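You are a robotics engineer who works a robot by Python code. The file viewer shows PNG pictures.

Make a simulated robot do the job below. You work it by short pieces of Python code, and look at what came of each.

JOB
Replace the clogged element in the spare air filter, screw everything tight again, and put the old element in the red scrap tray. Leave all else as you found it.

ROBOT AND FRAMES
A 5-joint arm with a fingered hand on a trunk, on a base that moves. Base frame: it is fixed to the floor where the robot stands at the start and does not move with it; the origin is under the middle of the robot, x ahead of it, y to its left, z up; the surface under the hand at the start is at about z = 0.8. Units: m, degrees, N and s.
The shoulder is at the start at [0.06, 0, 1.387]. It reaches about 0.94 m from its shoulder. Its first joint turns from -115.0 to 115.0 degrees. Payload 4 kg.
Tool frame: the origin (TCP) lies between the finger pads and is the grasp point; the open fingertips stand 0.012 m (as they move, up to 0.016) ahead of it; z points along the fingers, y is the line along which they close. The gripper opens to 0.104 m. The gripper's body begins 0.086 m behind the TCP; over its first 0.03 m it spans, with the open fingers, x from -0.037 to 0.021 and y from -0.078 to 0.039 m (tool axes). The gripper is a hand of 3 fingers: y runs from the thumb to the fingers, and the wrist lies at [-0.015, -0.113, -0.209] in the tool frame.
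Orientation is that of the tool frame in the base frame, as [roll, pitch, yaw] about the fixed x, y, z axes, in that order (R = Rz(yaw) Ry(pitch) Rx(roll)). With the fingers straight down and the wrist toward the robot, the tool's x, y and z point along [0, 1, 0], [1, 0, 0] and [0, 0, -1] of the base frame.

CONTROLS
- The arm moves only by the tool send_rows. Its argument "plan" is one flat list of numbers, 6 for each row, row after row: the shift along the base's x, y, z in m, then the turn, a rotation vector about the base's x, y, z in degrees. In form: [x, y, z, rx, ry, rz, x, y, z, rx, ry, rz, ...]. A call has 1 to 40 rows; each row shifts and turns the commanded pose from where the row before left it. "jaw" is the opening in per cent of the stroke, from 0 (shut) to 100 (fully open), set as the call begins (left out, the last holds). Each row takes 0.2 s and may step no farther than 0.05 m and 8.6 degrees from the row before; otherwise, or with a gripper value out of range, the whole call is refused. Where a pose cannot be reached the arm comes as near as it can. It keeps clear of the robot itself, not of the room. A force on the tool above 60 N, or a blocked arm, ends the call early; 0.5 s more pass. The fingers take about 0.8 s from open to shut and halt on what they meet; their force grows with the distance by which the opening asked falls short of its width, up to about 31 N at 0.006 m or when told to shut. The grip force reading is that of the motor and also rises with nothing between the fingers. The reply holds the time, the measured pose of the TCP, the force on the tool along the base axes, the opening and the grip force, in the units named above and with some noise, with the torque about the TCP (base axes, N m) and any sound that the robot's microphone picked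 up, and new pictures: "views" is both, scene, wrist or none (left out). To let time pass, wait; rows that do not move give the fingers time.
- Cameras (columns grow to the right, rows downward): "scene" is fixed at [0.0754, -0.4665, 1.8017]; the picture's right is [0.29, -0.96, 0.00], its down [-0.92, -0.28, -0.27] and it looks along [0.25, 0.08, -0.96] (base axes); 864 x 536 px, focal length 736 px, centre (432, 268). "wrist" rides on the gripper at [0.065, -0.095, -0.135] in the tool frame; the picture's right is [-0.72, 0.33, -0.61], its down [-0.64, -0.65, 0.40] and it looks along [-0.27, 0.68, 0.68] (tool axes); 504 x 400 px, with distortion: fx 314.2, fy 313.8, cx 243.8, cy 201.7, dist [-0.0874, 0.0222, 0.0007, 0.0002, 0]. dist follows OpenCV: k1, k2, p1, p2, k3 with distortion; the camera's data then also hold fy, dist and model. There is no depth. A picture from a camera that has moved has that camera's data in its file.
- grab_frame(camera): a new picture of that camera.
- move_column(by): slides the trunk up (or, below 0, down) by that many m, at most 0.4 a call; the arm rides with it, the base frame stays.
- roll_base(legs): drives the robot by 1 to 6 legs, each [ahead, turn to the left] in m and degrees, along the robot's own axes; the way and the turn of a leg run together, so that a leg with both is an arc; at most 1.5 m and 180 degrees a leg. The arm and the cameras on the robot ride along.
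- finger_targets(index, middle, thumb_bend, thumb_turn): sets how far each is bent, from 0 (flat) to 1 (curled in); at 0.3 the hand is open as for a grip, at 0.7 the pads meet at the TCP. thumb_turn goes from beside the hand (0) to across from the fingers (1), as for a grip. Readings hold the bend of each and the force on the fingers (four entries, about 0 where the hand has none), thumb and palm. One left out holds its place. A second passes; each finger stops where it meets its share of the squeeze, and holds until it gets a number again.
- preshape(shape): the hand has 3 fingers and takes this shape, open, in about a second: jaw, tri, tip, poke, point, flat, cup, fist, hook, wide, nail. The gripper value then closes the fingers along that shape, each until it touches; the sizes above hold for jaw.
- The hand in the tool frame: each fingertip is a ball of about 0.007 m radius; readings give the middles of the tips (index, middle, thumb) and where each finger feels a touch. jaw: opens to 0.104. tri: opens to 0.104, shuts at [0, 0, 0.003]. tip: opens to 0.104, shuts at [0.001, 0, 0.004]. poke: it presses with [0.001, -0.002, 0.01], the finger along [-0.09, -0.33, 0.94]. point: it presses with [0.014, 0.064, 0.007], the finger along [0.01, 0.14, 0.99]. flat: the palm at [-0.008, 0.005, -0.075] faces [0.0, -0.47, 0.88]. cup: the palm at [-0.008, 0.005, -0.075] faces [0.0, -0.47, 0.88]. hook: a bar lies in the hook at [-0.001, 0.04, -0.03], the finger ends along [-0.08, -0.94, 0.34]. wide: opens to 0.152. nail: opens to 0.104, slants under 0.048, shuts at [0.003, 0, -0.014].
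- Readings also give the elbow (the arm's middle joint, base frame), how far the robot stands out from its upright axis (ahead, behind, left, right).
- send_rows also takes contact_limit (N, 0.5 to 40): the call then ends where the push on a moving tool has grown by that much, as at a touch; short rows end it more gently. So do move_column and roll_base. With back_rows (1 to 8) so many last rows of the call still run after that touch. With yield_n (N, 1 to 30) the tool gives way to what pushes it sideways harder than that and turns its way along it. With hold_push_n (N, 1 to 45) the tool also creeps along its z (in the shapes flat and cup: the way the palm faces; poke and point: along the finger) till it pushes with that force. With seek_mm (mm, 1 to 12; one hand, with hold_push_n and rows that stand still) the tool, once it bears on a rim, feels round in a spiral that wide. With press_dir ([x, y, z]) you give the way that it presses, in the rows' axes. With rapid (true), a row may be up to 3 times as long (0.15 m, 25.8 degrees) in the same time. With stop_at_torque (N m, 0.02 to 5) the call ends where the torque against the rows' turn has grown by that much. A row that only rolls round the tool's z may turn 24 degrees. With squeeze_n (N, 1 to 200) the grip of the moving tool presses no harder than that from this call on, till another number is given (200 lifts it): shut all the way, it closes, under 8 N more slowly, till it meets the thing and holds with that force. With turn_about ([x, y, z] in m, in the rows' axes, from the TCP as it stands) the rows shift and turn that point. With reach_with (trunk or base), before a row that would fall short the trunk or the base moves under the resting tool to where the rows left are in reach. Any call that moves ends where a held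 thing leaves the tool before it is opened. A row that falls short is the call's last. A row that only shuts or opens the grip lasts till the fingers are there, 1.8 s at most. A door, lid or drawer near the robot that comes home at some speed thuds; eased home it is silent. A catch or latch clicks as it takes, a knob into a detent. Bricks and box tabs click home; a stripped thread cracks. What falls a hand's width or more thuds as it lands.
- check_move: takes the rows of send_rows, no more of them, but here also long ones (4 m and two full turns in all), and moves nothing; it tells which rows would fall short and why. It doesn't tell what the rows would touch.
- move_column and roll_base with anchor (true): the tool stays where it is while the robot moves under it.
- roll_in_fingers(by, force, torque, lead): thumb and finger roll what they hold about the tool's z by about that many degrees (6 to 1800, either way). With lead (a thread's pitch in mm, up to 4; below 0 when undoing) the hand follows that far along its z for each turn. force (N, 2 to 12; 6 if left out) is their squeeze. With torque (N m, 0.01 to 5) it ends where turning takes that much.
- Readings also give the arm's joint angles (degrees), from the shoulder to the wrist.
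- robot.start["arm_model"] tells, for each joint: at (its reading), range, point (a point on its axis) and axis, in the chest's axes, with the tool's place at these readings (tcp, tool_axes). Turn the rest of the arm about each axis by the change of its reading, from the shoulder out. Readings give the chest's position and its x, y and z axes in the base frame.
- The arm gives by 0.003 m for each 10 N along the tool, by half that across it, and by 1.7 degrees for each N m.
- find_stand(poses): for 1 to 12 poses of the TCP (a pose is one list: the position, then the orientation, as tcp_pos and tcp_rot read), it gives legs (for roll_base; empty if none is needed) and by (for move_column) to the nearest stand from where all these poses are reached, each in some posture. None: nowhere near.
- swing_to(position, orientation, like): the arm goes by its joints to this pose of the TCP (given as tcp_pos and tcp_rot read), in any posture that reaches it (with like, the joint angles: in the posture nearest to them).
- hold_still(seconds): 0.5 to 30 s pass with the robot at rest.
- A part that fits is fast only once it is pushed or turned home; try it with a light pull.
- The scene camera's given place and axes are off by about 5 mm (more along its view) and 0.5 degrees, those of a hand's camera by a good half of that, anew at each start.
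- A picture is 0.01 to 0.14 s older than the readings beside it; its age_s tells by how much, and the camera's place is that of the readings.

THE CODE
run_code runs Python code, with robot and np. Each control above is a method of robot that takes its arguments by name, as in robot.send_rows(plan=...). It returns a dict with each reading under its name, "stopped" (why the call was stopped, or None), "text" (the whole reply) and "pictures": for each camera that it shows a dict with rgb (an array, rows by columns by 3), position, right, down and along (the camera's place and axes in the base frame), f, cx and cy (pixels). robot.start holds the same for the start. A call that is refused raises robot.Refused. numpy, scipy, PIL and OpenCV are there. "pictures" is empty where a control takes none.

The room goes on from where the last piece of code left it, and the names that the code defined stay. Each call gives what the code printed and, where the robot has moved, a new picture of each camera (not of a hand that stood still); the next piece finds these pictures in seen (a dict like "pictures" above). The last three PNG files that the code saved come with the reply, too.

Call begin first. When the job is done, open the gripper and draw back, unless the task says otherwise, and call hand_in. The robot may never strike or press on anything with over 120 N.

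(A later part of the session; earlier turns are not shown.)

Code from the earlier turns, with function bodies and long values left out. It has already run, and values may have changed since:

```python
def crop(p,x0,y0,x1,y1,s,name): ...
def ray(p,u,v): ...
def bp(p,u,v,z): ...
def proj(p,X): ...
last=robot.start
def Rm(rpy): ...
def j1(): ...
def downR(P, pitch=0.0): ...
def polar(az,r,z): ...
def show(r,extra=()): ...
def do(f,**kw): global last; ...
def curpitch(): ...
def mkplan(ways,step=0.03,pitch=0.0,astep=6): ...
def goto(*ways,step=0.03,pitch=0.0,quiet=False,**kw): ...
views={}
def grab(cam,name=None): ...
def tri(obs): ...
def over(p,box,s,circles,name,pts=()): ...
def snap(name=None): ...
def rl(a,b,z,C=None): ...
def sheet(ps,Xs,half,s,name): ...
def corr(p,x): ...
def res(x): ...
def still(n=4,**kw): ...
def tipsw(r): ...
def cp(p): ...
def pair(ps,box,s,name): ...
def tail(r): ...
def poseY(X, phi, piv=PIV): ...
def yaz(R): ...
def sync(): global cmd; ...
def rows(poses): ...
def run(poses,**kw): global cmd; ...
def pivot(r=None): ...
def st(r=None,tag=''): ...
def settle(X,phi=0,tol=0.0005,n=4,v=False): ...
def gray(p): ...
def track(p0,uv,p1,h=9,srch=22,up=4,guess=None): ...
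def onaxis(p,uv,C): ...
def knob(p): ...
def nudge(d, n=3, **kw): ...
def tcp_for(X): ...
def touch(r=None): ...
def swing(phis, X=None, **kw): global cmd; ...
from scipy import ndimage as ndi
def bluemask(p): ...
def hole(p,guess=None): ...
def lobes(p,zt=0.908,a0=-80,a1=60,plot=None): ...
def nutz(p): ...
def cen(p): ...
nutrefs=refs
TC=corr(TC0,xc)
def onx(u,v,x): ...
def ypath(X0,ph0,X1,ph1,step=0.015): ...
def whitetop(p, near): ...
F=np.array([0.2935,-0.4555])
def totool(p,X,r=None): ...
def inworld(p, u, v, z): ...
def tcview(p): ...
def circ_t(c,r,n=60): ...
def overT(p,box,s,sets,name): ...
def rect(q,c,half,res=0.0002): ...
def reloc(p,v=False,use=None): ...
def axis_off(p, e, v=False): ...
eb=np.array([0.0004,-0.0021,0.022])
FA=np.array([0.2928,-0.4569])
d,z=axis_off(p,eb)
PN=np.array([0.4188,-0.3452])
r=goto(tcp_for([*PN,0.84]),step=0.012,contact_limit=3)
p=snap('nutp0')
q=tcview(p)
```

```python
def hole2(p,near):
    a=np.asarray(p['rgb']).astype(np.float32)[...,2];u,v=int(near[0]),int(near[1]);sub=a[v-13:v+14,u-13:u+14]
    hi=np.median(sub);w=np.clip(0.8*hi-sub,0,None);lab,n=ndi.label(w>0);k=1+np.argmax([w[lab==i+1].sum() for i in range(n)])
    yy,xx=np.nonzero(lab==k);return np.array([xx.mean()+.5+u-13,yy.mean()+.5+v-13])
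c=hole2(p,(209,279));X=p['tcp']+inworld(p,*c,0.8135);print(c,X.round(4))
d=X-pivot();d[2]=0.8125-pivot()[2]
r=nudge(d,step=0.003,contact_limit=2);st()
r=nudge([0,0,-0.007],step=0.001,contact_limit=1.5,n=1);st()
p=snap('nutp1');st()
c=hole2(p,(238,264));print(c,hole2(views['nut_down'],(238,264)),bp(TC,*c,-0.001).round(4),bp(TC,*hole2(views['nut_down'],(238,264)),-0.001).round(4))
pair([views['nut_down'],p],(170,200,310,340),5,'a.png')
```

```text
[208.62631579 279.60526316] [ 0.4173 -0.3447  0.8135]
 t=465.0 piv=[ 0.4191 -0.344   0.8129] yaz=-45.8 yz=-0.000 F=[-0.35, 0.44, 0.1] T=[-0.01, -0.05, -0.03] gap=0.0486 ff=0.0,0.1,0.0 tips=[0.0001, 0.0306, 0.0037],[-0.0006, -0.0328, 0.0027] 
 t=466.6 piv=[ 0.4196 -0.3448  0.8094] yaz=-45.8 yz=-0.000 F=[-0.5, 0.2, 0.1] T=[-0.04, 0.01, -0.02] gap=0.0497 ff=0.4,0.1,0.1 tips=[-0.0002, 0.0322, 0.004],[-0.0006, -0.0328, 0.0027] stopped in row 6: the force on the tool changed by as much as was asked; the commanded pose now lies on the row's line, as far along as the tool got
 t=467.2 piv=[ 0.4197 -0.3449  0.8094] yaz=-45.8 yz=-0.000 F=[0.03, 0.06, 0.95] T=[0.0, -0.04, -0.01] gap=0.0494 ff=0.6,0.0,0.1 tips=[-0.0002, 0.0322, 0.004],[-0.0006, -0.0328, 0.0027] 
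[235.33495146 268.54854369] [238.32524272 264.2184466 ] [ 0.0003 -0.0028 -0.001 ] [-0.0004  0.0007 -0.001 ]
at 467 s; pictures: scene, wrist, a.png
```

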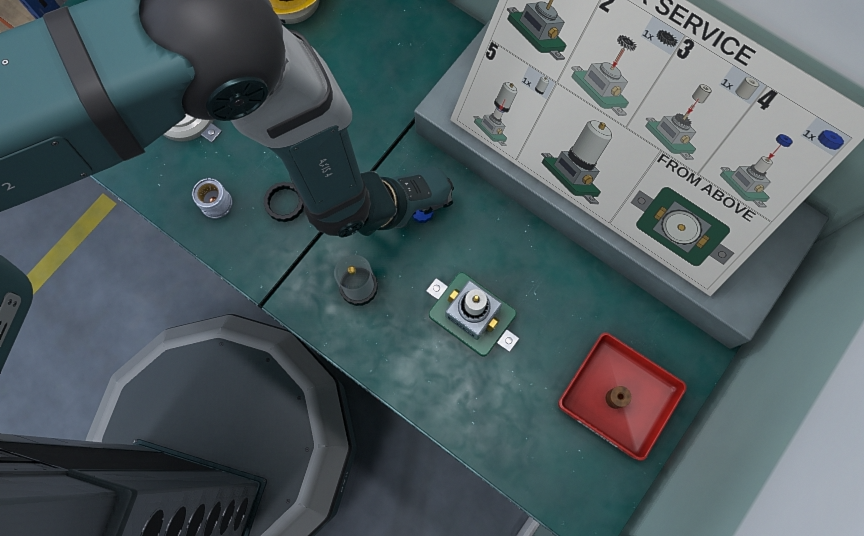

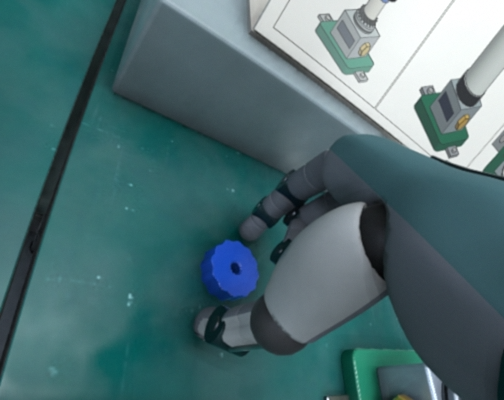

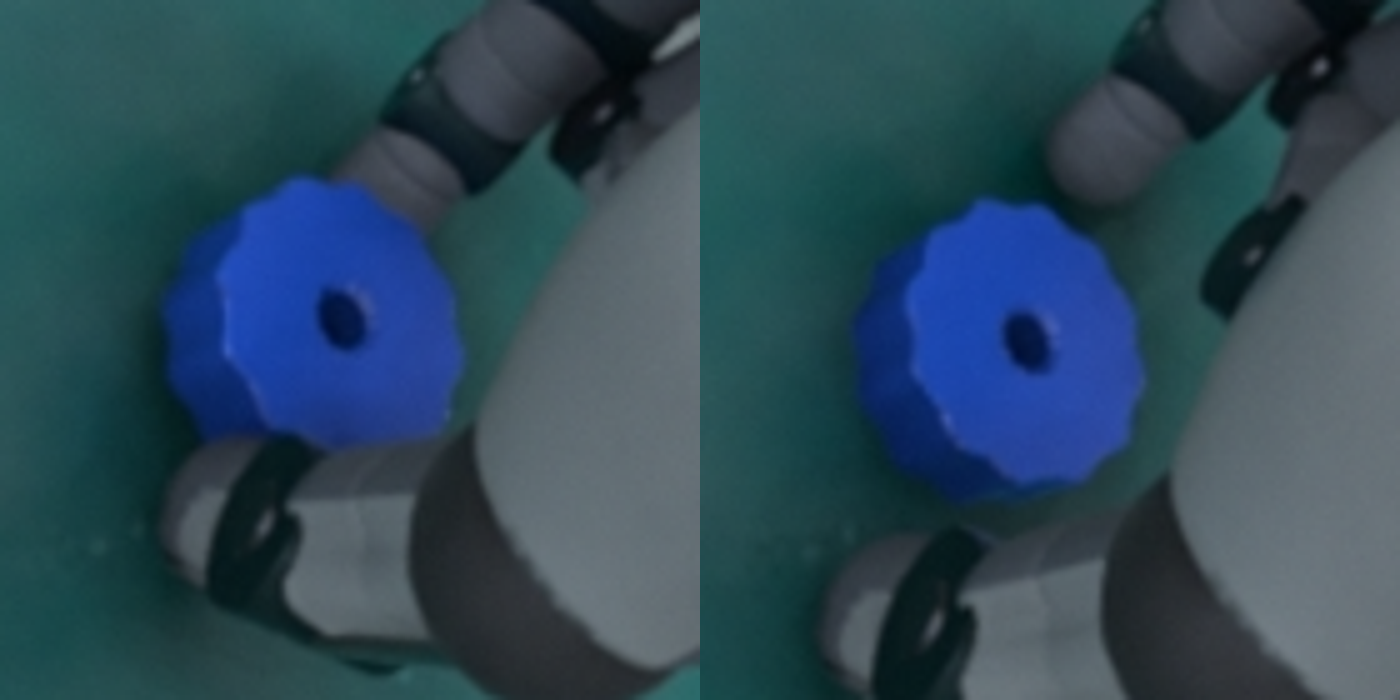

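```python
d=Rm(last['tcp_rot']).apply([0.0005,-0.0025,0]);d[2]=0.0002
nudge(d);st()
r=still(6,jaw=0,squeeze_n=8);st();print(touch())
pg=snap('nut_grip2')
r=nudge([0,0,0.02],step=0.004,n=2);st();print(touch())
p=snap();print(hole2(pg,(238,264)),hole2(p,(238,264)))
pair([nutrefs[-1],pg,p],(180,210,290,320),4.5,'a.png')
```

```text
t=467.9 piv=[ 0.4164 -0.3421  0.808 ] yaz=-45.8 yz=-0.000 F=[-0.55, -0.3, 0.17] T=[-0.02, -0.02, -0.02] gap=0.0501 ff=0.4,0.0,0.1 tips=[-0.0002, 0.0322, 0.004],[-0.0006, -0.0328, 0.0027] 
 t=470.3 piv=[ 0.4163 -0.3419  0.8083] yaz=-45.8 yz=-0.000 F=[0.06, 0.01, 0.94] T=[0.0, -0.02, 0.01] gap=0.0272 ff=8.6,0.0,7.6 tips=[0.0008, 0.019, 0.0038],[-0.0001, -0.0232, 0.002] 
['touch: [[0.0011, 0.0153, 0.0053], -, [0.0009, -0.0172, 0.0029]]']
 t=472.4 piv=[ 0.4191 -0.3428  0.8281] yaz=-45.8 yz=-0.000 F=[0.7, -0.2, 0.0] T=[-0.04, 0.01, -0.01] gap=0.0271 ff=7.3,0.0,7.3 tips=[0.0008, 0.019, 0.0038],[-0.0004, -0.0238, 0.0021] 
['touch: [[-0.0001, 0.0145, 0.0039], -, [0.0007, -0.0172, 0.0027]]']
[235.375      270.69791667] [235.44949495 270.68181818]
at 473 s; pictures: scene, wrist, a.png
```

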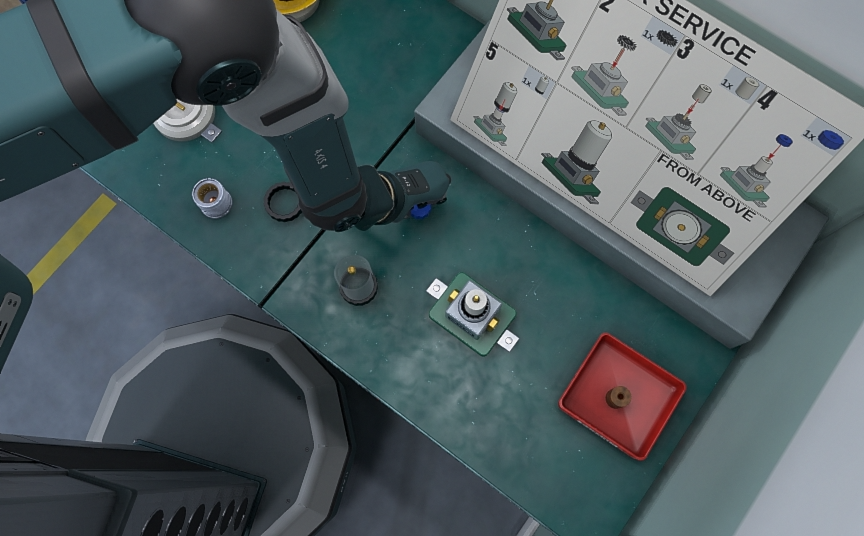

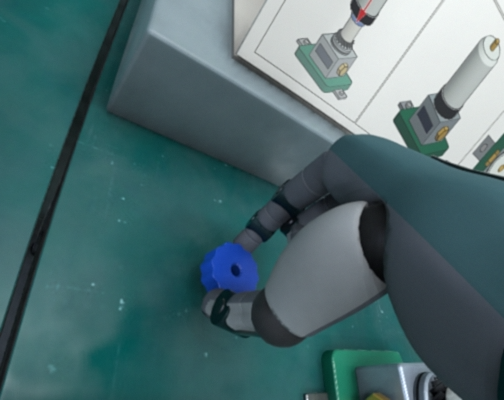

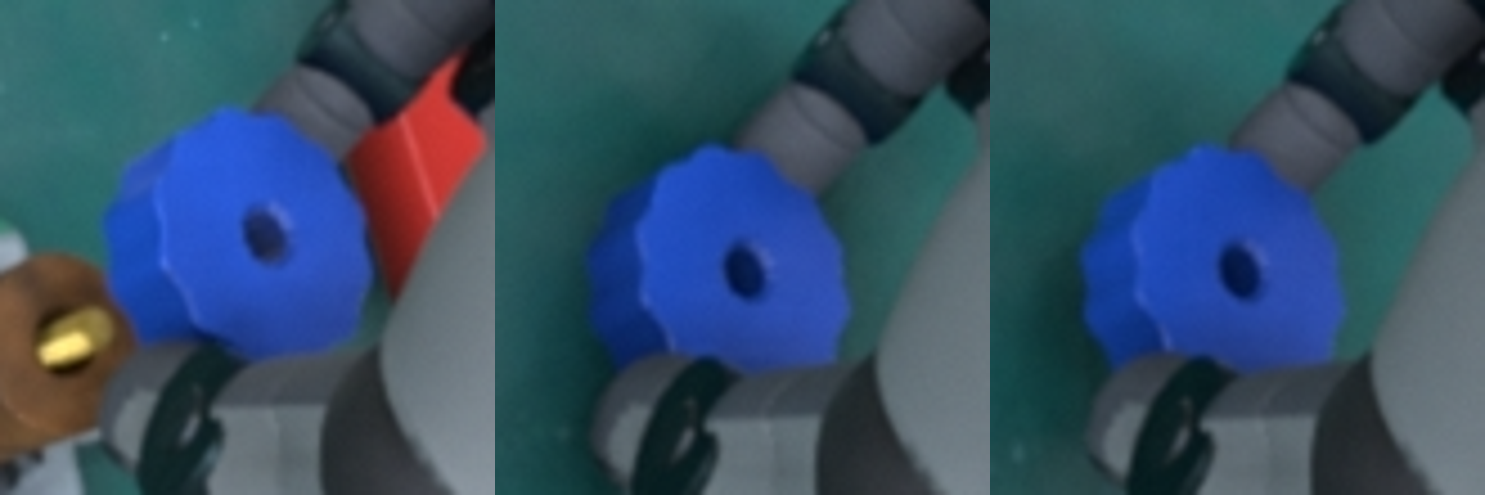

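```python
c=hole2(p,(238,266))
for zt in(-0.002,-0.001,0,0.001): print(bp(TC,*c,zt).round(4),bp(TC,*hole2(views['nut_grip'],(238,264)),zt).round(4))
P=last['tcp_pos'];r=goto([P[0],P[1],0.955],step=0.02,contact_limit=4)
en=bp(TC,*c,-0.0003)+np.array([0,0,0.012])
tgt=np.r_[F,0.945]-downR([*F,0.945]).apply([en[0],en[1],0])
r=goto([tgt[0],tgt[1],0.955],tgt,step=0.015);st()
p=snap('nin0');print(hole2(p,(238,266)),touch());d,z=axis_off(p,en)
e=en-[0,0,0.012]
overT(p,(150,210,290,340),8,[(circ_t(e,0.0165),'red'),(circ_t(en,0.0165),'red'),(circ_t(e,0.003,16),'yellow')],'a.png')
```

```text
[ 0.0002 -0.0045 -0.002 ] [-0.0007  0.0007 -0.002 ]
[-0.0003 -0.0038 -0.001 ] [-0.0012  0.0015 -0.001 ]
[-0.0008 -0.0032  0.    ] [-0.0017  0.0022  0.    ]
[-0.0013 -0.0025  0.001 ] [-0.0022  0.0029  0.001 ]
clock=478.4 | stopped=None | tcp_pos=[0.4181, -0.3421, 0.9557] | tcp_rot=[179.9, 0.1, 44.5] | wrist_force=[0.2, 0.5, 0.3] | wrist_torque=[-0.03, -0.01, -0.02] | finger_gap=0.0277 | grip_force=8.2
clock=481.4 | stopped=None | tcp_pos=[0.2948, -0.4599, 0.9422] | tcp_rot=[-179.8, 0.4, 25.9] | wrist_force=[-0.7, -0.4, 0.6] | wrist_torque=[-0.03, 0.01, 0.0] | finger_gap=0.0277 | grip_force=7.9
 t=481.4 piv=[ 0.2946 -0.4594  0.9385] yaz=-64.1 yz=-0.003 F=[-0.7, -0.4, 0.6] T=[-0.03, 0.01, 0.0] gap=0.0277 ff=7.6,0.1,7.5 tips=[0.0008, 0.019, 0.0038],[-0.0003, -0.023, 0.0032] 
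[236.19090909 271.87272727] ['touch: [[-0.0004, 0.0152, 0.0038], -, [0.0, -0.0169, 0.0031]]']
reloc n=9 sd=0.10 tcp=[ 0.2947 -0.4609  0.9442] read=[ 0.2945 -0.4598  0.9425] point z=0.9325 off(mm)=[0.2 1.3]
at 482 s; pictures: scene, wrist, a.png
```

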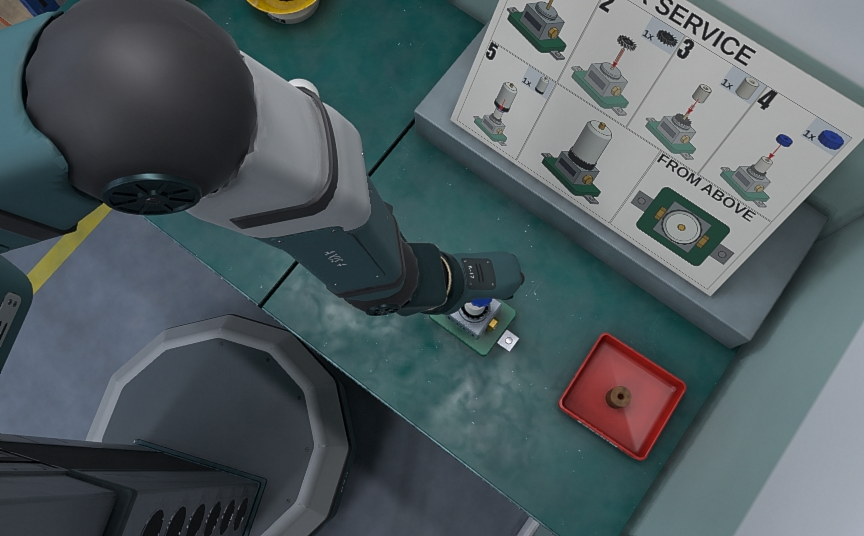

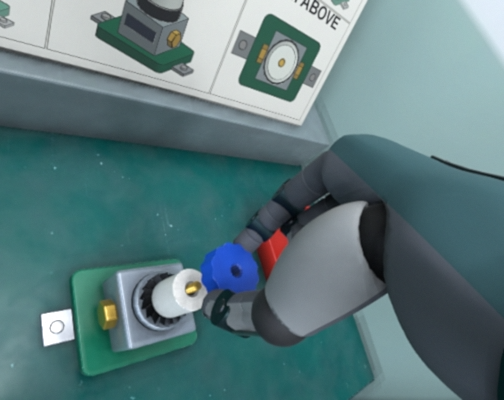

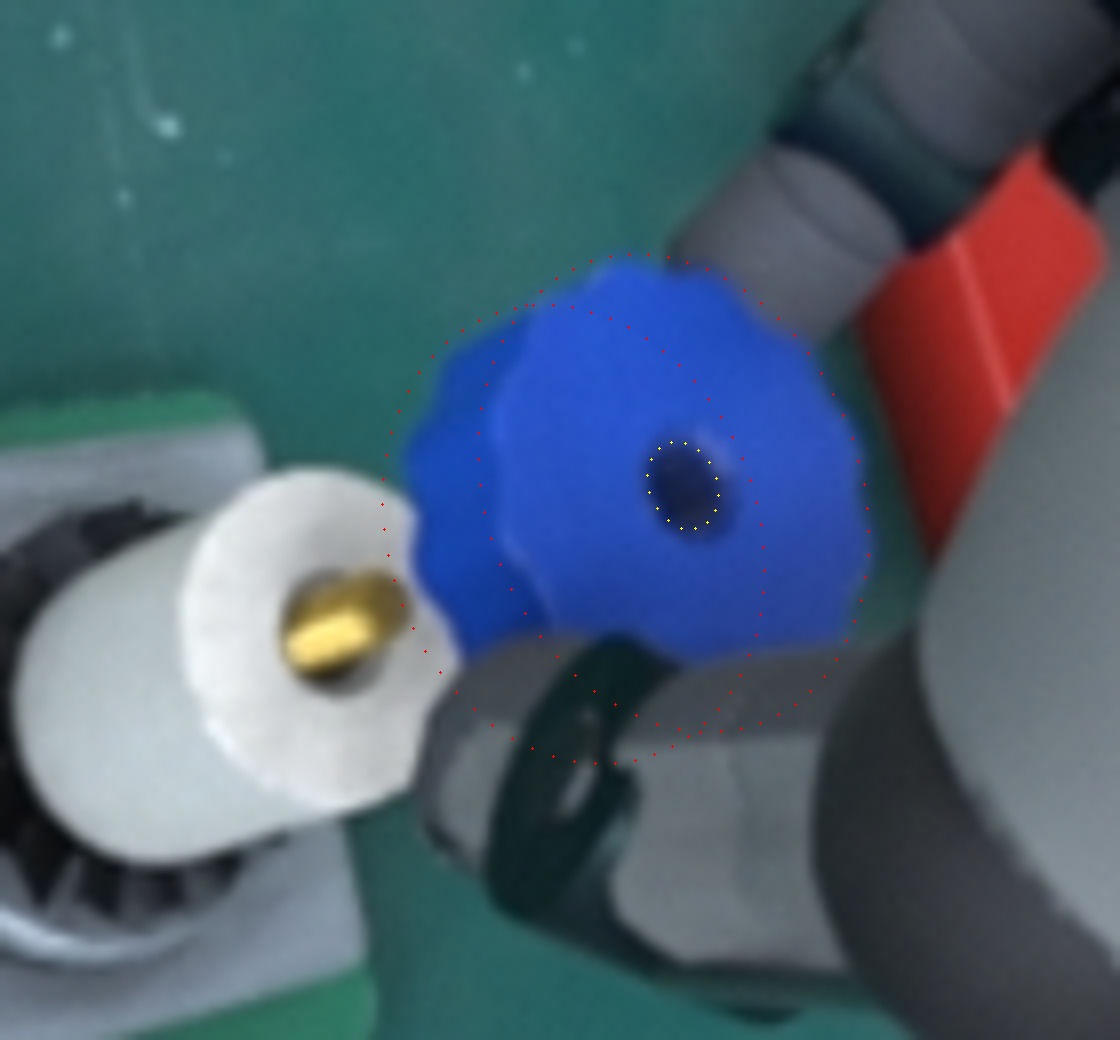

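```python
def nut_e(p,zt=0.001):
    c=hole2(p,(237,270));return bp(TC,*c,zt)+np.array([0,0,0.011]),c
en,c=nut_e(p);print(en.round(4));d,z=axis_off(p,en)
r=nudge([d[0],d[1],0.912-z],step=0.003,contact_limit=2);st()
p=snap('nin1');en,c=nut_e(p);print(c,en.round(4));d,z=axis_off(p,en)
if np.linalg.norm(d)>0.0008:
    r=nudge([0.7*d[0],0.7*d[1],0]);p=snap();en,c=nut_e(p);d,z=axis_off(p,en)
r=nudge([0.5*d[0],0.5*d[1],-0.016],step=0.001,contact_limit=1.8,n=1);st()
p=snap('nin2');st();en,c=nut_e(p);print(c,en.round(4),touch());d,z=axis_off(p,en)
pair([views['nut_grip'],p],(160,210,290,330),5.5,'a.png')
```

```text
[-0.0021 -0.0028  0.012 ]
reloc n=9 sd=0.10 tcp=[ 0.2947 -0.4609  0.9442] read=[ 0.2945 -0.4598  0.9425] point z=0.9322 off(mm)=[1.2 2.5]
 t=484.0 piv=[ 0.2959 -0.4559  0.9196] yaz=-63.9 yz=-0.003 F=[-0.17, -0.49, -0.01] T=[0.02, 0.01, 0.02] gap=0.0277 ff=7.6,0.1,7.6 tips=[0.0008, 0.019, 0.0038],[-0.0003, -0.023, 0.0032] 
[236.18316832 271.74752475] [-0.002  -0.0027  0.012 ]
reloc n=9 sd=0.18 tcp=[ 0.297  -0.4574  0.925 ] read=[ 0.296  -0.4564  0.9233] point z=0.9130 off(mm)=[-1.1 -1.1]
reloc n=9 sd=0.16 tcp=[ 0.2962 -0.4587  0.9247] read=[ 0.2963 -0.4578  0.9231] point z=0.9127 off(mm)=[-0.4  0.3]
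 t=487.9 piv=[ 0.2963 -0.4559  0.9158] yaz=-63.9 yz=-0.003 F=[-0.4, 0.6, 0.5] T=[0.02, 0.05, -0.01] gap=0.028 ff=7.5,0.0,8.0 tips=[0.0008, 0.019, 0.0038],[-0.0003, -0.023, 0.0032] stopped in row 7: the force on the tool changed by as much as was asked; the commanded pose now lies on the row's line, as far along as the tool got
 t=488.5 piv=[ 0.2963 -0.4559  0.9158] yaz=-63.9 yz=-0.003 F=[-0.48, 0.8, 0.7] T=[-0.01, 0.01, 0.0] gap=0.028 ff=7.5,0.1,8.0 tips=[0.0008, 0.019, 0.0038],[-0.0003, -0.023, 0.0032] 
[235.88383838 271.59090909] [-0.0018 -0.0028  0.012 ] ['touch: [[0.0006, 0.0138, 0.0041], -, [0.0004, -0.0181, 0.0031]]']
reloc n=9 sd=0.19 tcp=[ 0.2968 -0.458   0.9198] read=[ 0.2965 -0.4564  0.9195] point z=0.9078 off(mm)=[-1.1 -0.6]
at 488 s; pictures: scene, wrist, a.png
```

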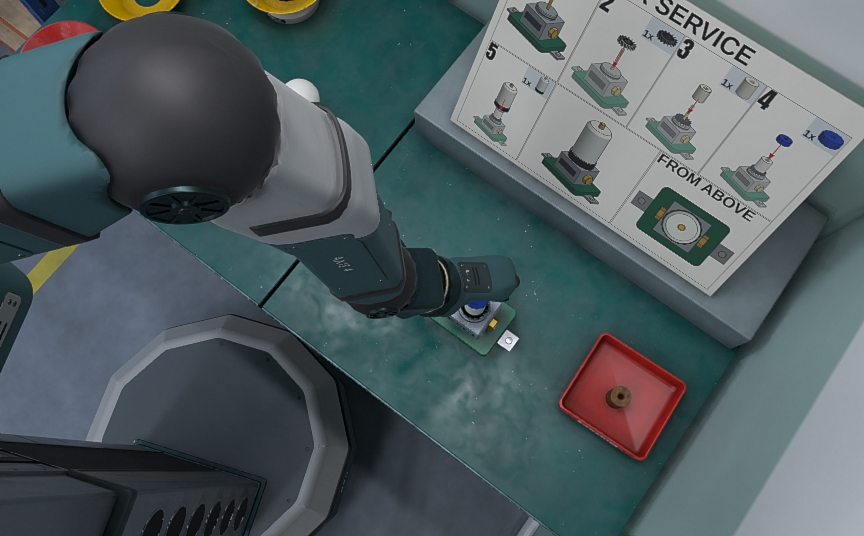

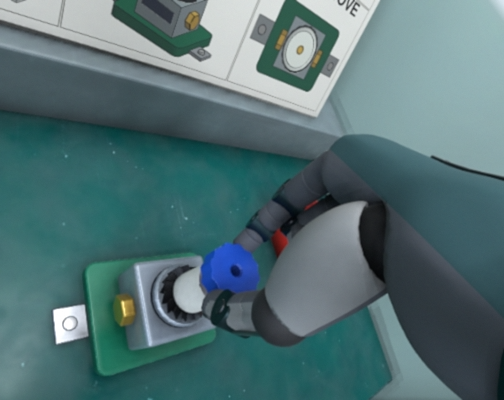

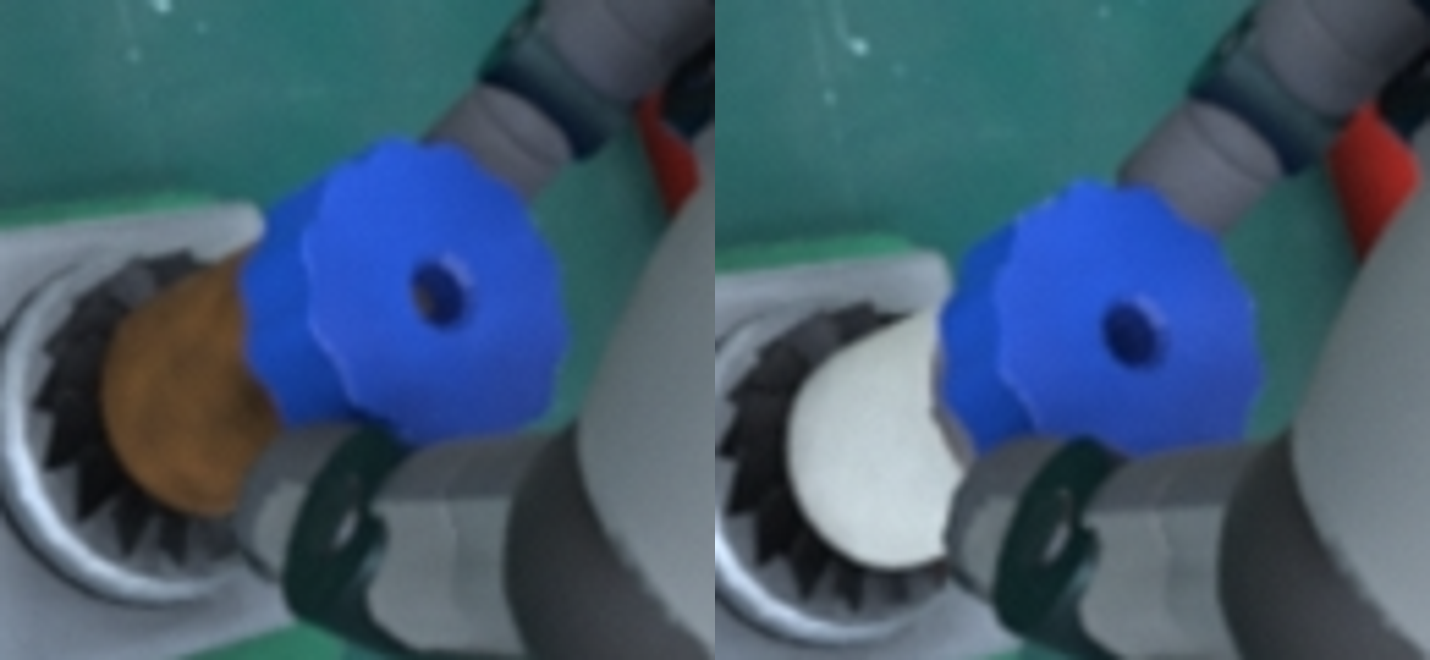

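```python
r=nudge([-0.0009,0.0012,0.0]);st()
p=snap();en,c=nut_e(p,0.002);print(c);d,z=axis_off(p,en)
r=nudge([0,0,-0.012],step=0.001,contact_limit=1.8,n=1);st()
p=snap('nin3');st();en,c=nut_e(p,0.002);print(c,en.round(4),touch());d,z=axis_off(p,en)
pair([views['nut_grip'],p],(160,210,290,330),5.5,'a.png')
```

```text
t=489.2 piv=[ 0.2958 -0.4565  0.9151] yaz=-63.9 yz=-0.003 F=[0.08, -0.1, -0.52] T=[0.02, -0.03, 0.0] gap=0.028 ff=7.7,0.0,7.7 tips=[0.0008, 0.019, 0.0038],[-0.0003, -0.023, 0.0032] 
[235.92105263 271.9       ]
reloc n=9 sd=0.16 tcp=[ 0.2955 -0.4573  0.9194] read=[ 0.2961 -0.4569  0.9187] point z=0.9064 off(mm)=[ 0.5 -0.5]
 t=491.7 piv=[ 0.2949 -0.4555  0.91  ] yaz=-63.9 yz=-0.003 F=[0.2, -0.7, -0.5] T=[-0.04, -0.03, 0.01] gap=0.0278 ff=7.7,0.1,7.4 tips=[0.0008, 0.019, 0.0038],[-0.0003, -0.023, 0.0032] stopped in row 7: the force on the tool changed by as much as was asked; the commanded pose now lies on the row's line, as far along as the tool got
 t=492.3 piv=[ 0.2949 -0.4555  0.91  ] yaz=-63.9 yz=-0.003 F=[-0.5, 0.08, -0.6] T=[-0.02, -0.02, 0.0] gap=0.0278 ff=7.4,0.1,7.7 tips=[0.0008, 0.019, 0.0038],[-0.0003, -0.023, 0.0032] 
[236.05 271.2 ] [-0.0023 -0.0018  0.013 ] ['touch: [[-0.0012, 0.0153, 0.0039], -, [0.0002, -0.0167, 0.0031]]']
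reloc n=9 sd=0.19 tcp=[ 0.2954 -0.4572  0.9144] read=[ 0.2951 -0.456   0.9137] point z=0.9014 off(mm)=[ 0.3 -0.4]
at 492 s; pictures: scene, wrist, a.png
```

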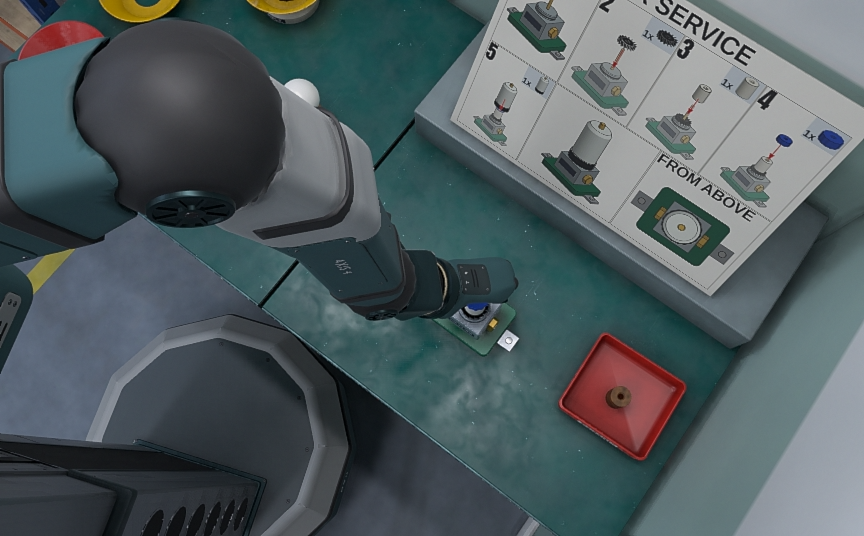

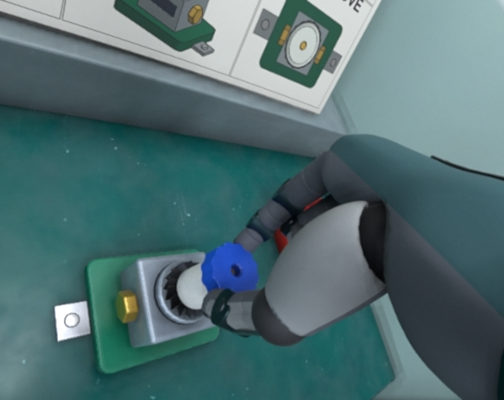

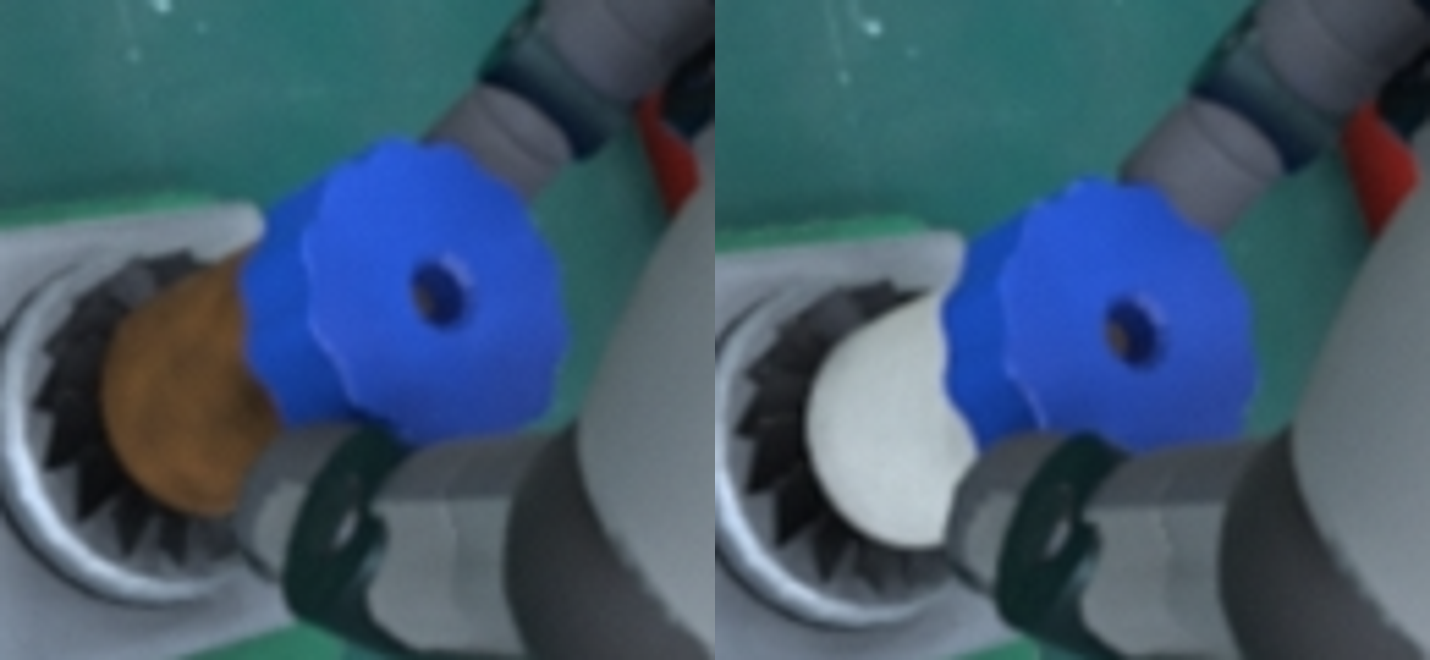

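```python
r=still(3,jaw=42,squeeze_n=5);st()
def centre(ztarget,tol=0.0007,n=4,e=(0,-0.0003,0.0037)):
    for i in range(n):
        p=snap();d,z=axis_off(p,np.array(e));dd=np.r_[d,ztarget-z]
        if np.linalg.norm(dd[:2])<tol and abs(dd[2])<0.001: break
        if i<n-1: nudge(dd*(1.0 if i==0 else 0.6),n=2)
    return p
p0=centre(0.9052)
def nuth(p):
    tcp,R,n,sd=reloc(p);c=hole2(p,(237,265));o,d=ray(TC,*c);o=tcp+R.apply(o);d=R.apply(d)
    m=bluemask(p)>45;lab,k=ndi.label(m);k=1+np.argmax([(lab==i+1).sum() for i in range(k)]);mm=ndi.binary_fill_holes(lab==k);mm[int(c[1])+18:]=False;mm[:int(c[1])-18]=False
    yy,xx=np.nonzero(mm);o2,d2=ray(TC,xx.mean()+.5,c[1]);o2=tcp+R.apply(o2);d2=R.apply(d2)
    t=((FA-o2[:2])@d2[:2])/(d2[:2]@d2[:2]);return round(1000*(o2[2]+t*d2[2]),2),round(xx.mean(),2)
print('ref tight',nuth(views['nut1']),'ref loose',nuth(views['nut_grip']),'now',nuth(p0))
tot=0;ps=[p0]
for i in range(2):
    r=do(robot.roll_in_fingers,by=150,force=5);tot+=r['fingers rolled']
    p=snap();ps.append(p);print(tot,r['strokes'],r['stopped'],nuth(p))
    if r['stopped']: break
pair(ps,(170,210,290,330),4.2,'a.png')
```

```text
t=493.7 piv=[ 0.2941 -0.4543  0.9106] yaz=-63.9 yz=-0.003 F=[-0.08, 0.09, -0.3] T=[-0.03, 0.01, -0.02] gap=0.0434 ff=0.0,0.0,0.0 tips=[0.0, 0.0291, 0.0035],[-0.0001, -0.0305, 0.0029] 
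reloc n=9 sd=0.25 tcp=[ 0.2953 -0.4563  0.9149] read=[ 0.2943 -0.4547  0.9143] point z=0.9112 off(mm)=[-2.4 -0.8]
reloc n=9 sd=0.24 tcp=[ 0.2943 -0.4584  0.9095] read=[ 0.2944 -0.4573  0.9089] point z=0.9058 off(mm)=[-1.4  1.2]
reloc n=9 sd=0.25 tcp=[ 0.293  -0.4578  0.9092] read=[ 0.2927 -0.4566  0.9084] point z=0.9055 off(mm)=[-0.1  0.7]
ref tight (np.float64(904.13), np.float64(229.12)) ref loose (np.float64(906.94), np.float64(232.92)) now (np.float64(906.82), np.float64(231.33))
150.0 5 None (np.float64(906.56), np.float64(231.08))
301.0 5 None (np.float64(905.76), np.float64(230.62))
at 524 s; pictures: scene, wrist, a.png
```

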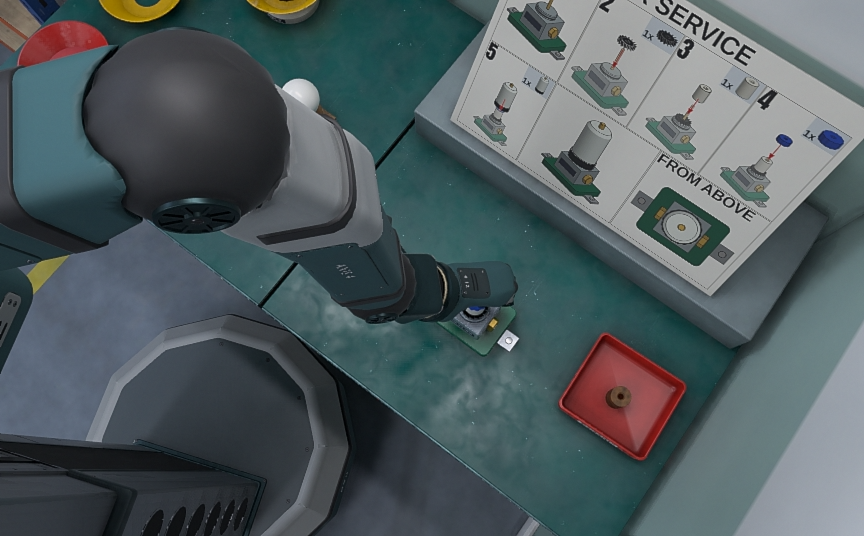

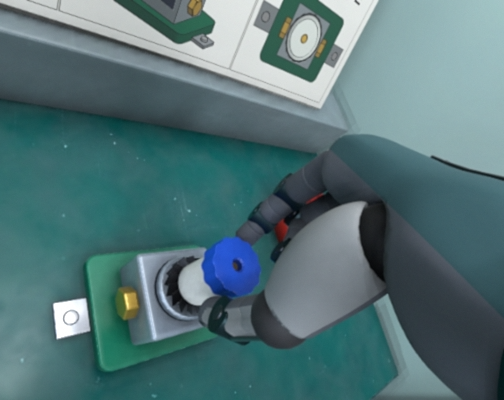

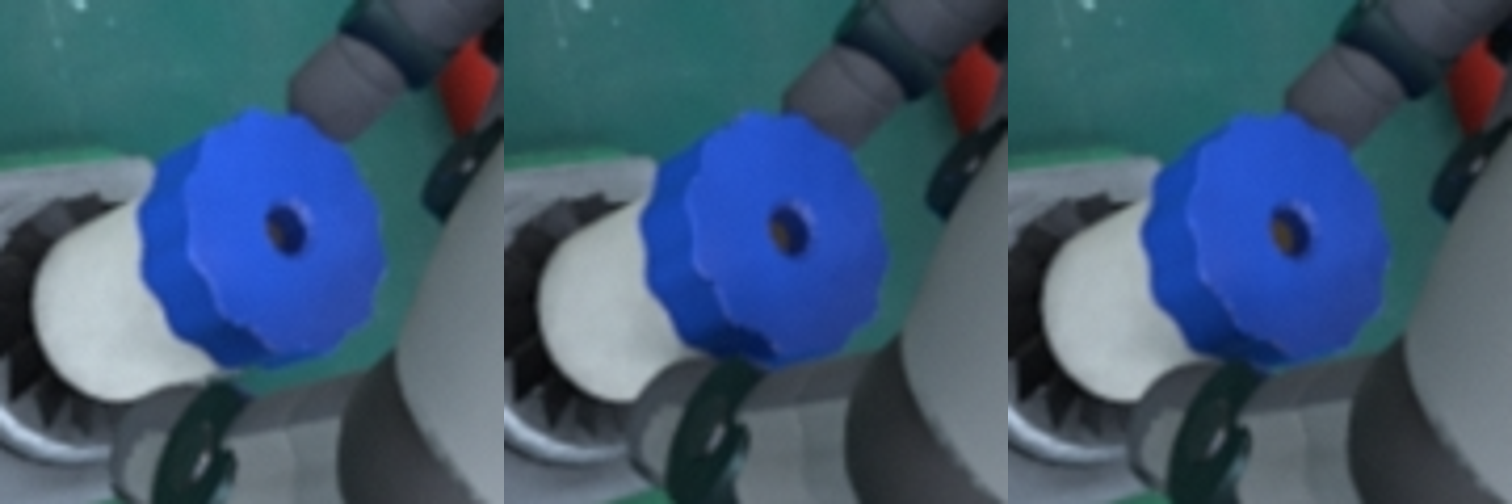

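```python
p=centre(0.9035,n=3);ps=[p]
for i in range(5):
    r=do(robot.roll_in_fingers,by=150,force=6);tot+=r['fingers rolled']
    p=snap();ps.append(p);print(tot,r['strokes'],r['stopped'],nuth(p))
    if r['stopped']: break
pair([views['nut1'],ps[-2],ps[-1]],(170,210,290,330),4.2,'a.png')
```

```text
reloc n=9 sd=0.22 tcp=[ 0.293  -0.4579  0.9089] read=[ 0.2928 -0.4568  0.9079] point z=0.9052 off(mm)=[-0.1  0.7]
reloc n=9 sd=0.25 tcp=[ 0.2925 -0.4566  0.9075] read=[ 0.2919 -0.4548  0.9075] point z=0.9038 off(mm)=[ 0.4 -0.6]
reloc n=9 sd=0.28 tcp=[ 0.2925 -0.4566  0.9076] read=[ 0.2919 -0.4549  0.9075] point z=0.9039 off(mm)=[ 0.4 -0.6]
452.0 5 None (np.float64(905.43), np.float64(232.14))
603.0 5 None (np.float64(904.71), np.float64(231.45))
755.0 6 None (np.float64(904.29), np.float64(230.96))
828.0 2 it turns too hard, or the strokes slip, at about 0.19 N m (np.float64(904.14), np.float64(230.93))
at 577 s; pictures: scene, wrist, a.png
```

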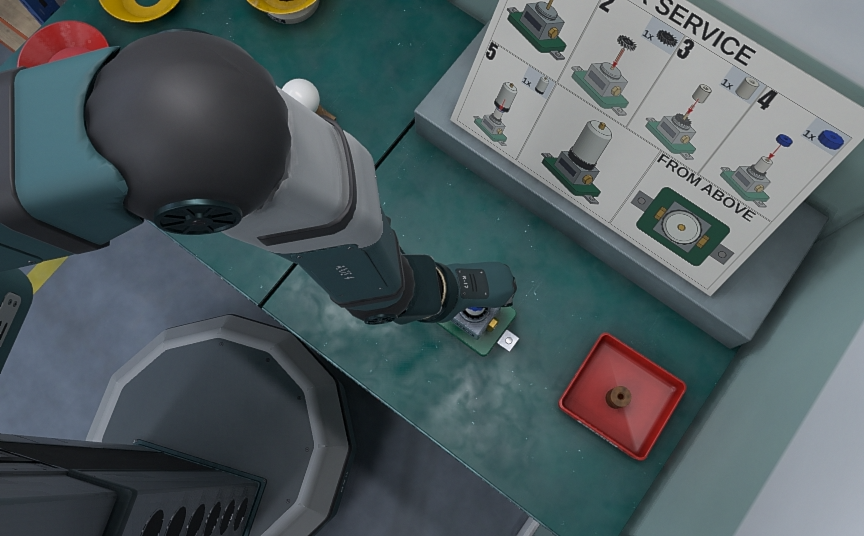

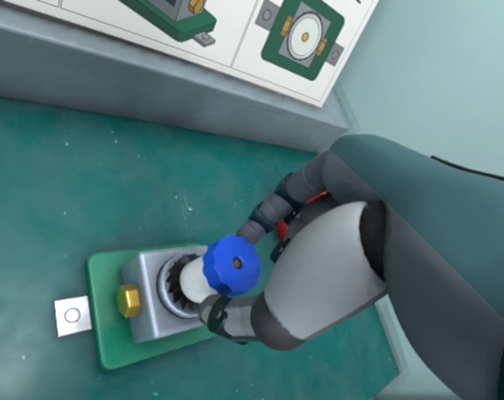

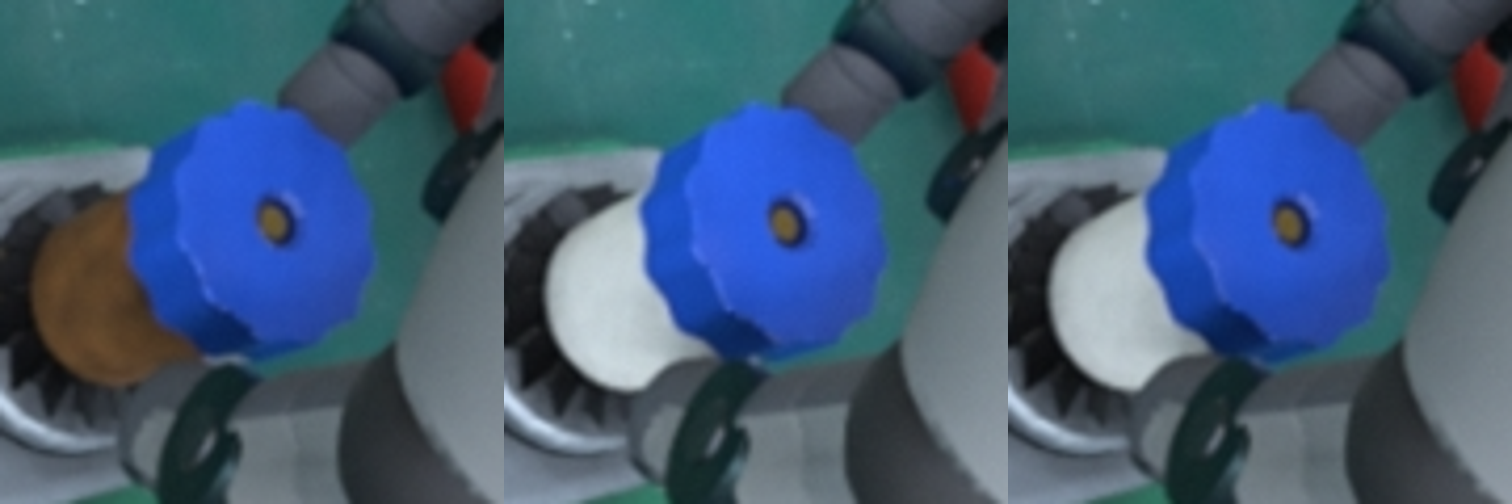

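```python
def lobes(p,zt=0.908,a0=-80,a1=60,n=13):
    q=tcview(p);c=bp(q,*hole(p),zt);b=bluemask(p)
    look=np.degrees(np.arctan2(c[1]-q['position'][1],c[0]-q['position'][0]))
    ang=np.radians(look+np.arange(a0,a1,1.0));rs=np.arange(0.012,0.021,0.00005);R=[]
    for t in ang:
        uv=proj(q,np.stack([c[0]+rs*np.cos(t),c[1]+rs*np.sin(t),zt+0*rs],1))
        v=ndi.map_coordinates(b,[uv[:,1]-.5,uv[:,0]-.5],order=1);th=(v[:10].mean()+v[-10:].mean())/2
        R.append(rs[np.argmax(v<th)])
    R=np.array(R);t=ang-ang.mean()
    A=np.stack([np.cos(n*ang),np.sin(n*ang),1+0*t,t,t*t,t**3],1);x=np.linalg.lstsq(A,R,rcond=None)[0]
    return round(float(np.degrees(np.arctan2(x[1],x[0]))/n%(360/n)),1)
print('orig',lobes(views['nut1']),'after break',lobes(views['nut2']),'prev',lobes(ps[-2]),'now',lobes(ps[-1]))
views['nut_snug']=ps[-1]
still(2,jaw=45)
swing([0,3,6,9,12,12]);st()
r=still(6,jaw=0,squeeze_n=24);st(tag='grip');print(touch())
pa=snap();print(lobes(pa));prev=12
for ph in (10,8,6,4,2,0,-2,-4,-6,-8):
    r=swing([prev,ph,ph]);prev=ph;st(tag=ph)
    g=snap();print('     lobes',lobes(g),'Tz',last['wrist_torque'][2])
    if min(r['wrist_torque'][2],last['wrist_torque'][2])>0.36 or r['stopped'] or np.linalg.norm(r['wrist_force'])>14: break
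r=still(4,jaw=45);st(tag='open')
swing(list(np.linspace(prev,0,5))+[0]);p=snap('nut_t1');print(lobes(p),nuth(p))
```

```text
orig 1.6 after break 17.9 prev 5.6 now 0.6
 t=579.4 piv=[ 0.2914 -0.4571  0.9028] yaz=-51.4 yz=-0.005 F=[0.0, 0.0, 1.2] T=[0.03, -0.01, -0.02] gap=0.0466 ff=0.1,0.1,0.1 tips=[0.0006, 0.0316, 0.0031],[0.0004, -0.0314, 0.0037] 
grip t=582.0 piv=[ 0.2913 -0.455   0.9015] yaz=-51.4 yz=-0.005 F=[-1.13, -0.5, 0.06] T=[-0.03, 0.02, 0.0] gap=0.0265 ff=20.0,0.1,20.5 tips=[-0.0006, 0.0192, 0.0039],[0.0005, -0.019, 0.0033] 
['touch: [[0.0001, 0.0169, 0.0021], -, [0.0013, -0.016, 0.0024]]']
1.7
10 t=583.1 piv=[ 0.2915 -0.4546  0.9012] yaz=-53.4 yz=-0.003 F=[-3.2, -1.7, 0.7] T=[0.01, 0.01, 0.06] gap=0.0263 ff=21.1,0.0,21.2 tips=[-0.0006, 0.0192, 0.0039],[-0.002, -0.0185, 0.0035] 
     lobes 1.4 Tz 0.02
8 t=584.4 piv=[ 0.2916 -0.4556  0.9015] yaz=-55.7 yz=-0.000 F=[-3.2, -3.7, 1.4] T=[-0.04, -0.03, 0.05] gap=0.0258 ff=21.9,0.1,21.0 tips=[-0.0006, 0.0192, 0.0039],[-0.0021, -0.0191, 0.003] 
     lobes 1.4 Tz 0.03
6 t=585.6 piv=[ 0.2915 -0.4555  0.9016] yaz=-57.6 yz=-0.002 F=[-5.2, -2.0, 0.4] T=[-0.02, 0.02, 0.13] gap=0.026 ff=21.8,0.1,23.6 tips=[-0.0006, 0.0192, 0.0039],[-0.0021, -0.0191, 0.003] 
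     lobes 1.1 Tz 0.11
4 t=586.7 piv=[ 0.2918 -0.4555  0.9013] yaz=-59.6 yz=-0.003 F=[-7.0, -2.2, 0.6] T=[-0.05, 0.01, 0.16] gap=0.026 ff=21.3,0.0,25.2 tips=[-0.0006, 0.0192, 0.0039],[-0.0021, -0.0191, 0.003] 
     lobes 0.7 Tz 0.2
2 t=588.0 piv=[ 0.292  -0.4551  0.9014] yaz=-62.0 yz=-0.007 F=[-7.9, -3.3, 0.4] T=[0.03, 0.05, 0.17] gap=0.0254 ff=21.2,0.0,25.2 tips=[-0.0006, 0.0192, 0.0039],[-0.0021, -0.0191, 0.003] 
     lobes 24.8 Tz 0.24
0 t=589.0 piv=[ 0.2919 -0.4551  0.9014] yaz=-63.9 yz=-0.002 F=[-9.1, -3.2, 0.7] T=[0.01, 0.07, 0.24] gap=0.0254 ff=21.0,0.0,25.2 tips=[-0.0006, 0.0192, 0.0039],[-0.0023, -0.0209, 0.0027] 
     lobes 23.1 Tz 0.25
-2 t=590.4 piv=[ 0.2912 -0.455   0.9022] yaz=-66.3 yz=-0.002 F=[-8.9, -1.7, 0.4] T=[-0.04, -0.02, 0.24] gap=0.0255 ff=20.3,0.1,25.7 tips=[-0.0006, 0.0192, 0.0039],[-0.0005, -0.0195, 0.0033] 
     lobes 20.0 Tz 0.24
-4 t=591.5 piv=[ 0.2911 -0.4549  0.9022] yaz=-68.3 yz=0.000 F=[-8.2, -1.0, 0.0] T=[-0.02, 0.05, 0.22] gap=0.0255 ff=20.5,0.1,25.6 tips=[-0.0006, 0.0192, 0.0039],[-0.0009, -0.0194, 0.0026] 
     lobes 17.8 Tz 0.21
-6 t=592.7 piv=[ 0.291  -0.4546  0.9019] yaz=-70.7 yz=0.000 F=[-9.4, -0.6, 1.0] T=[-0.01, 0.0, 0.25] gap=0.0252 ff=19.8,0.0,25.8 tips=[-0.0013, 0.0208, 0.0033],[-0.0009, -0.0194, 0.0026] 
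     lobes 15.3 Tz 0.28
-8 t=593.9 piv=[ 0.2902 -0.4542  0.9027] yaz=-72.8 yz=-0.002 F=[-12.2, -2.3, -0.3] T=[-0.07, 0.07, 0.26] gap=0.025 ff=20.0,0.0,25.1 tips=[-0.0006, 0.0212, 0.0046],[0.0007, -0.0187, 0.0023] 
     lobes 13.1 Tz 0.25
open t=596.4 piv=[ 0.2925 -0.4538  0.9033] yaz=-72.8 yz=-0.002 F=[-2.44, -1.05, -0.38] T=[0.0, -0.01, 0.01] gap=0.0479 ff=0.0,0.0,0.1 tips=[0.0006, 0.0312, 0.0041],[-0.0002, -0.0306, 0.0032] 
14.2 (np.float64(903.9), np.float64(230.57))
at 598 s; pictures: scene, wrist
```

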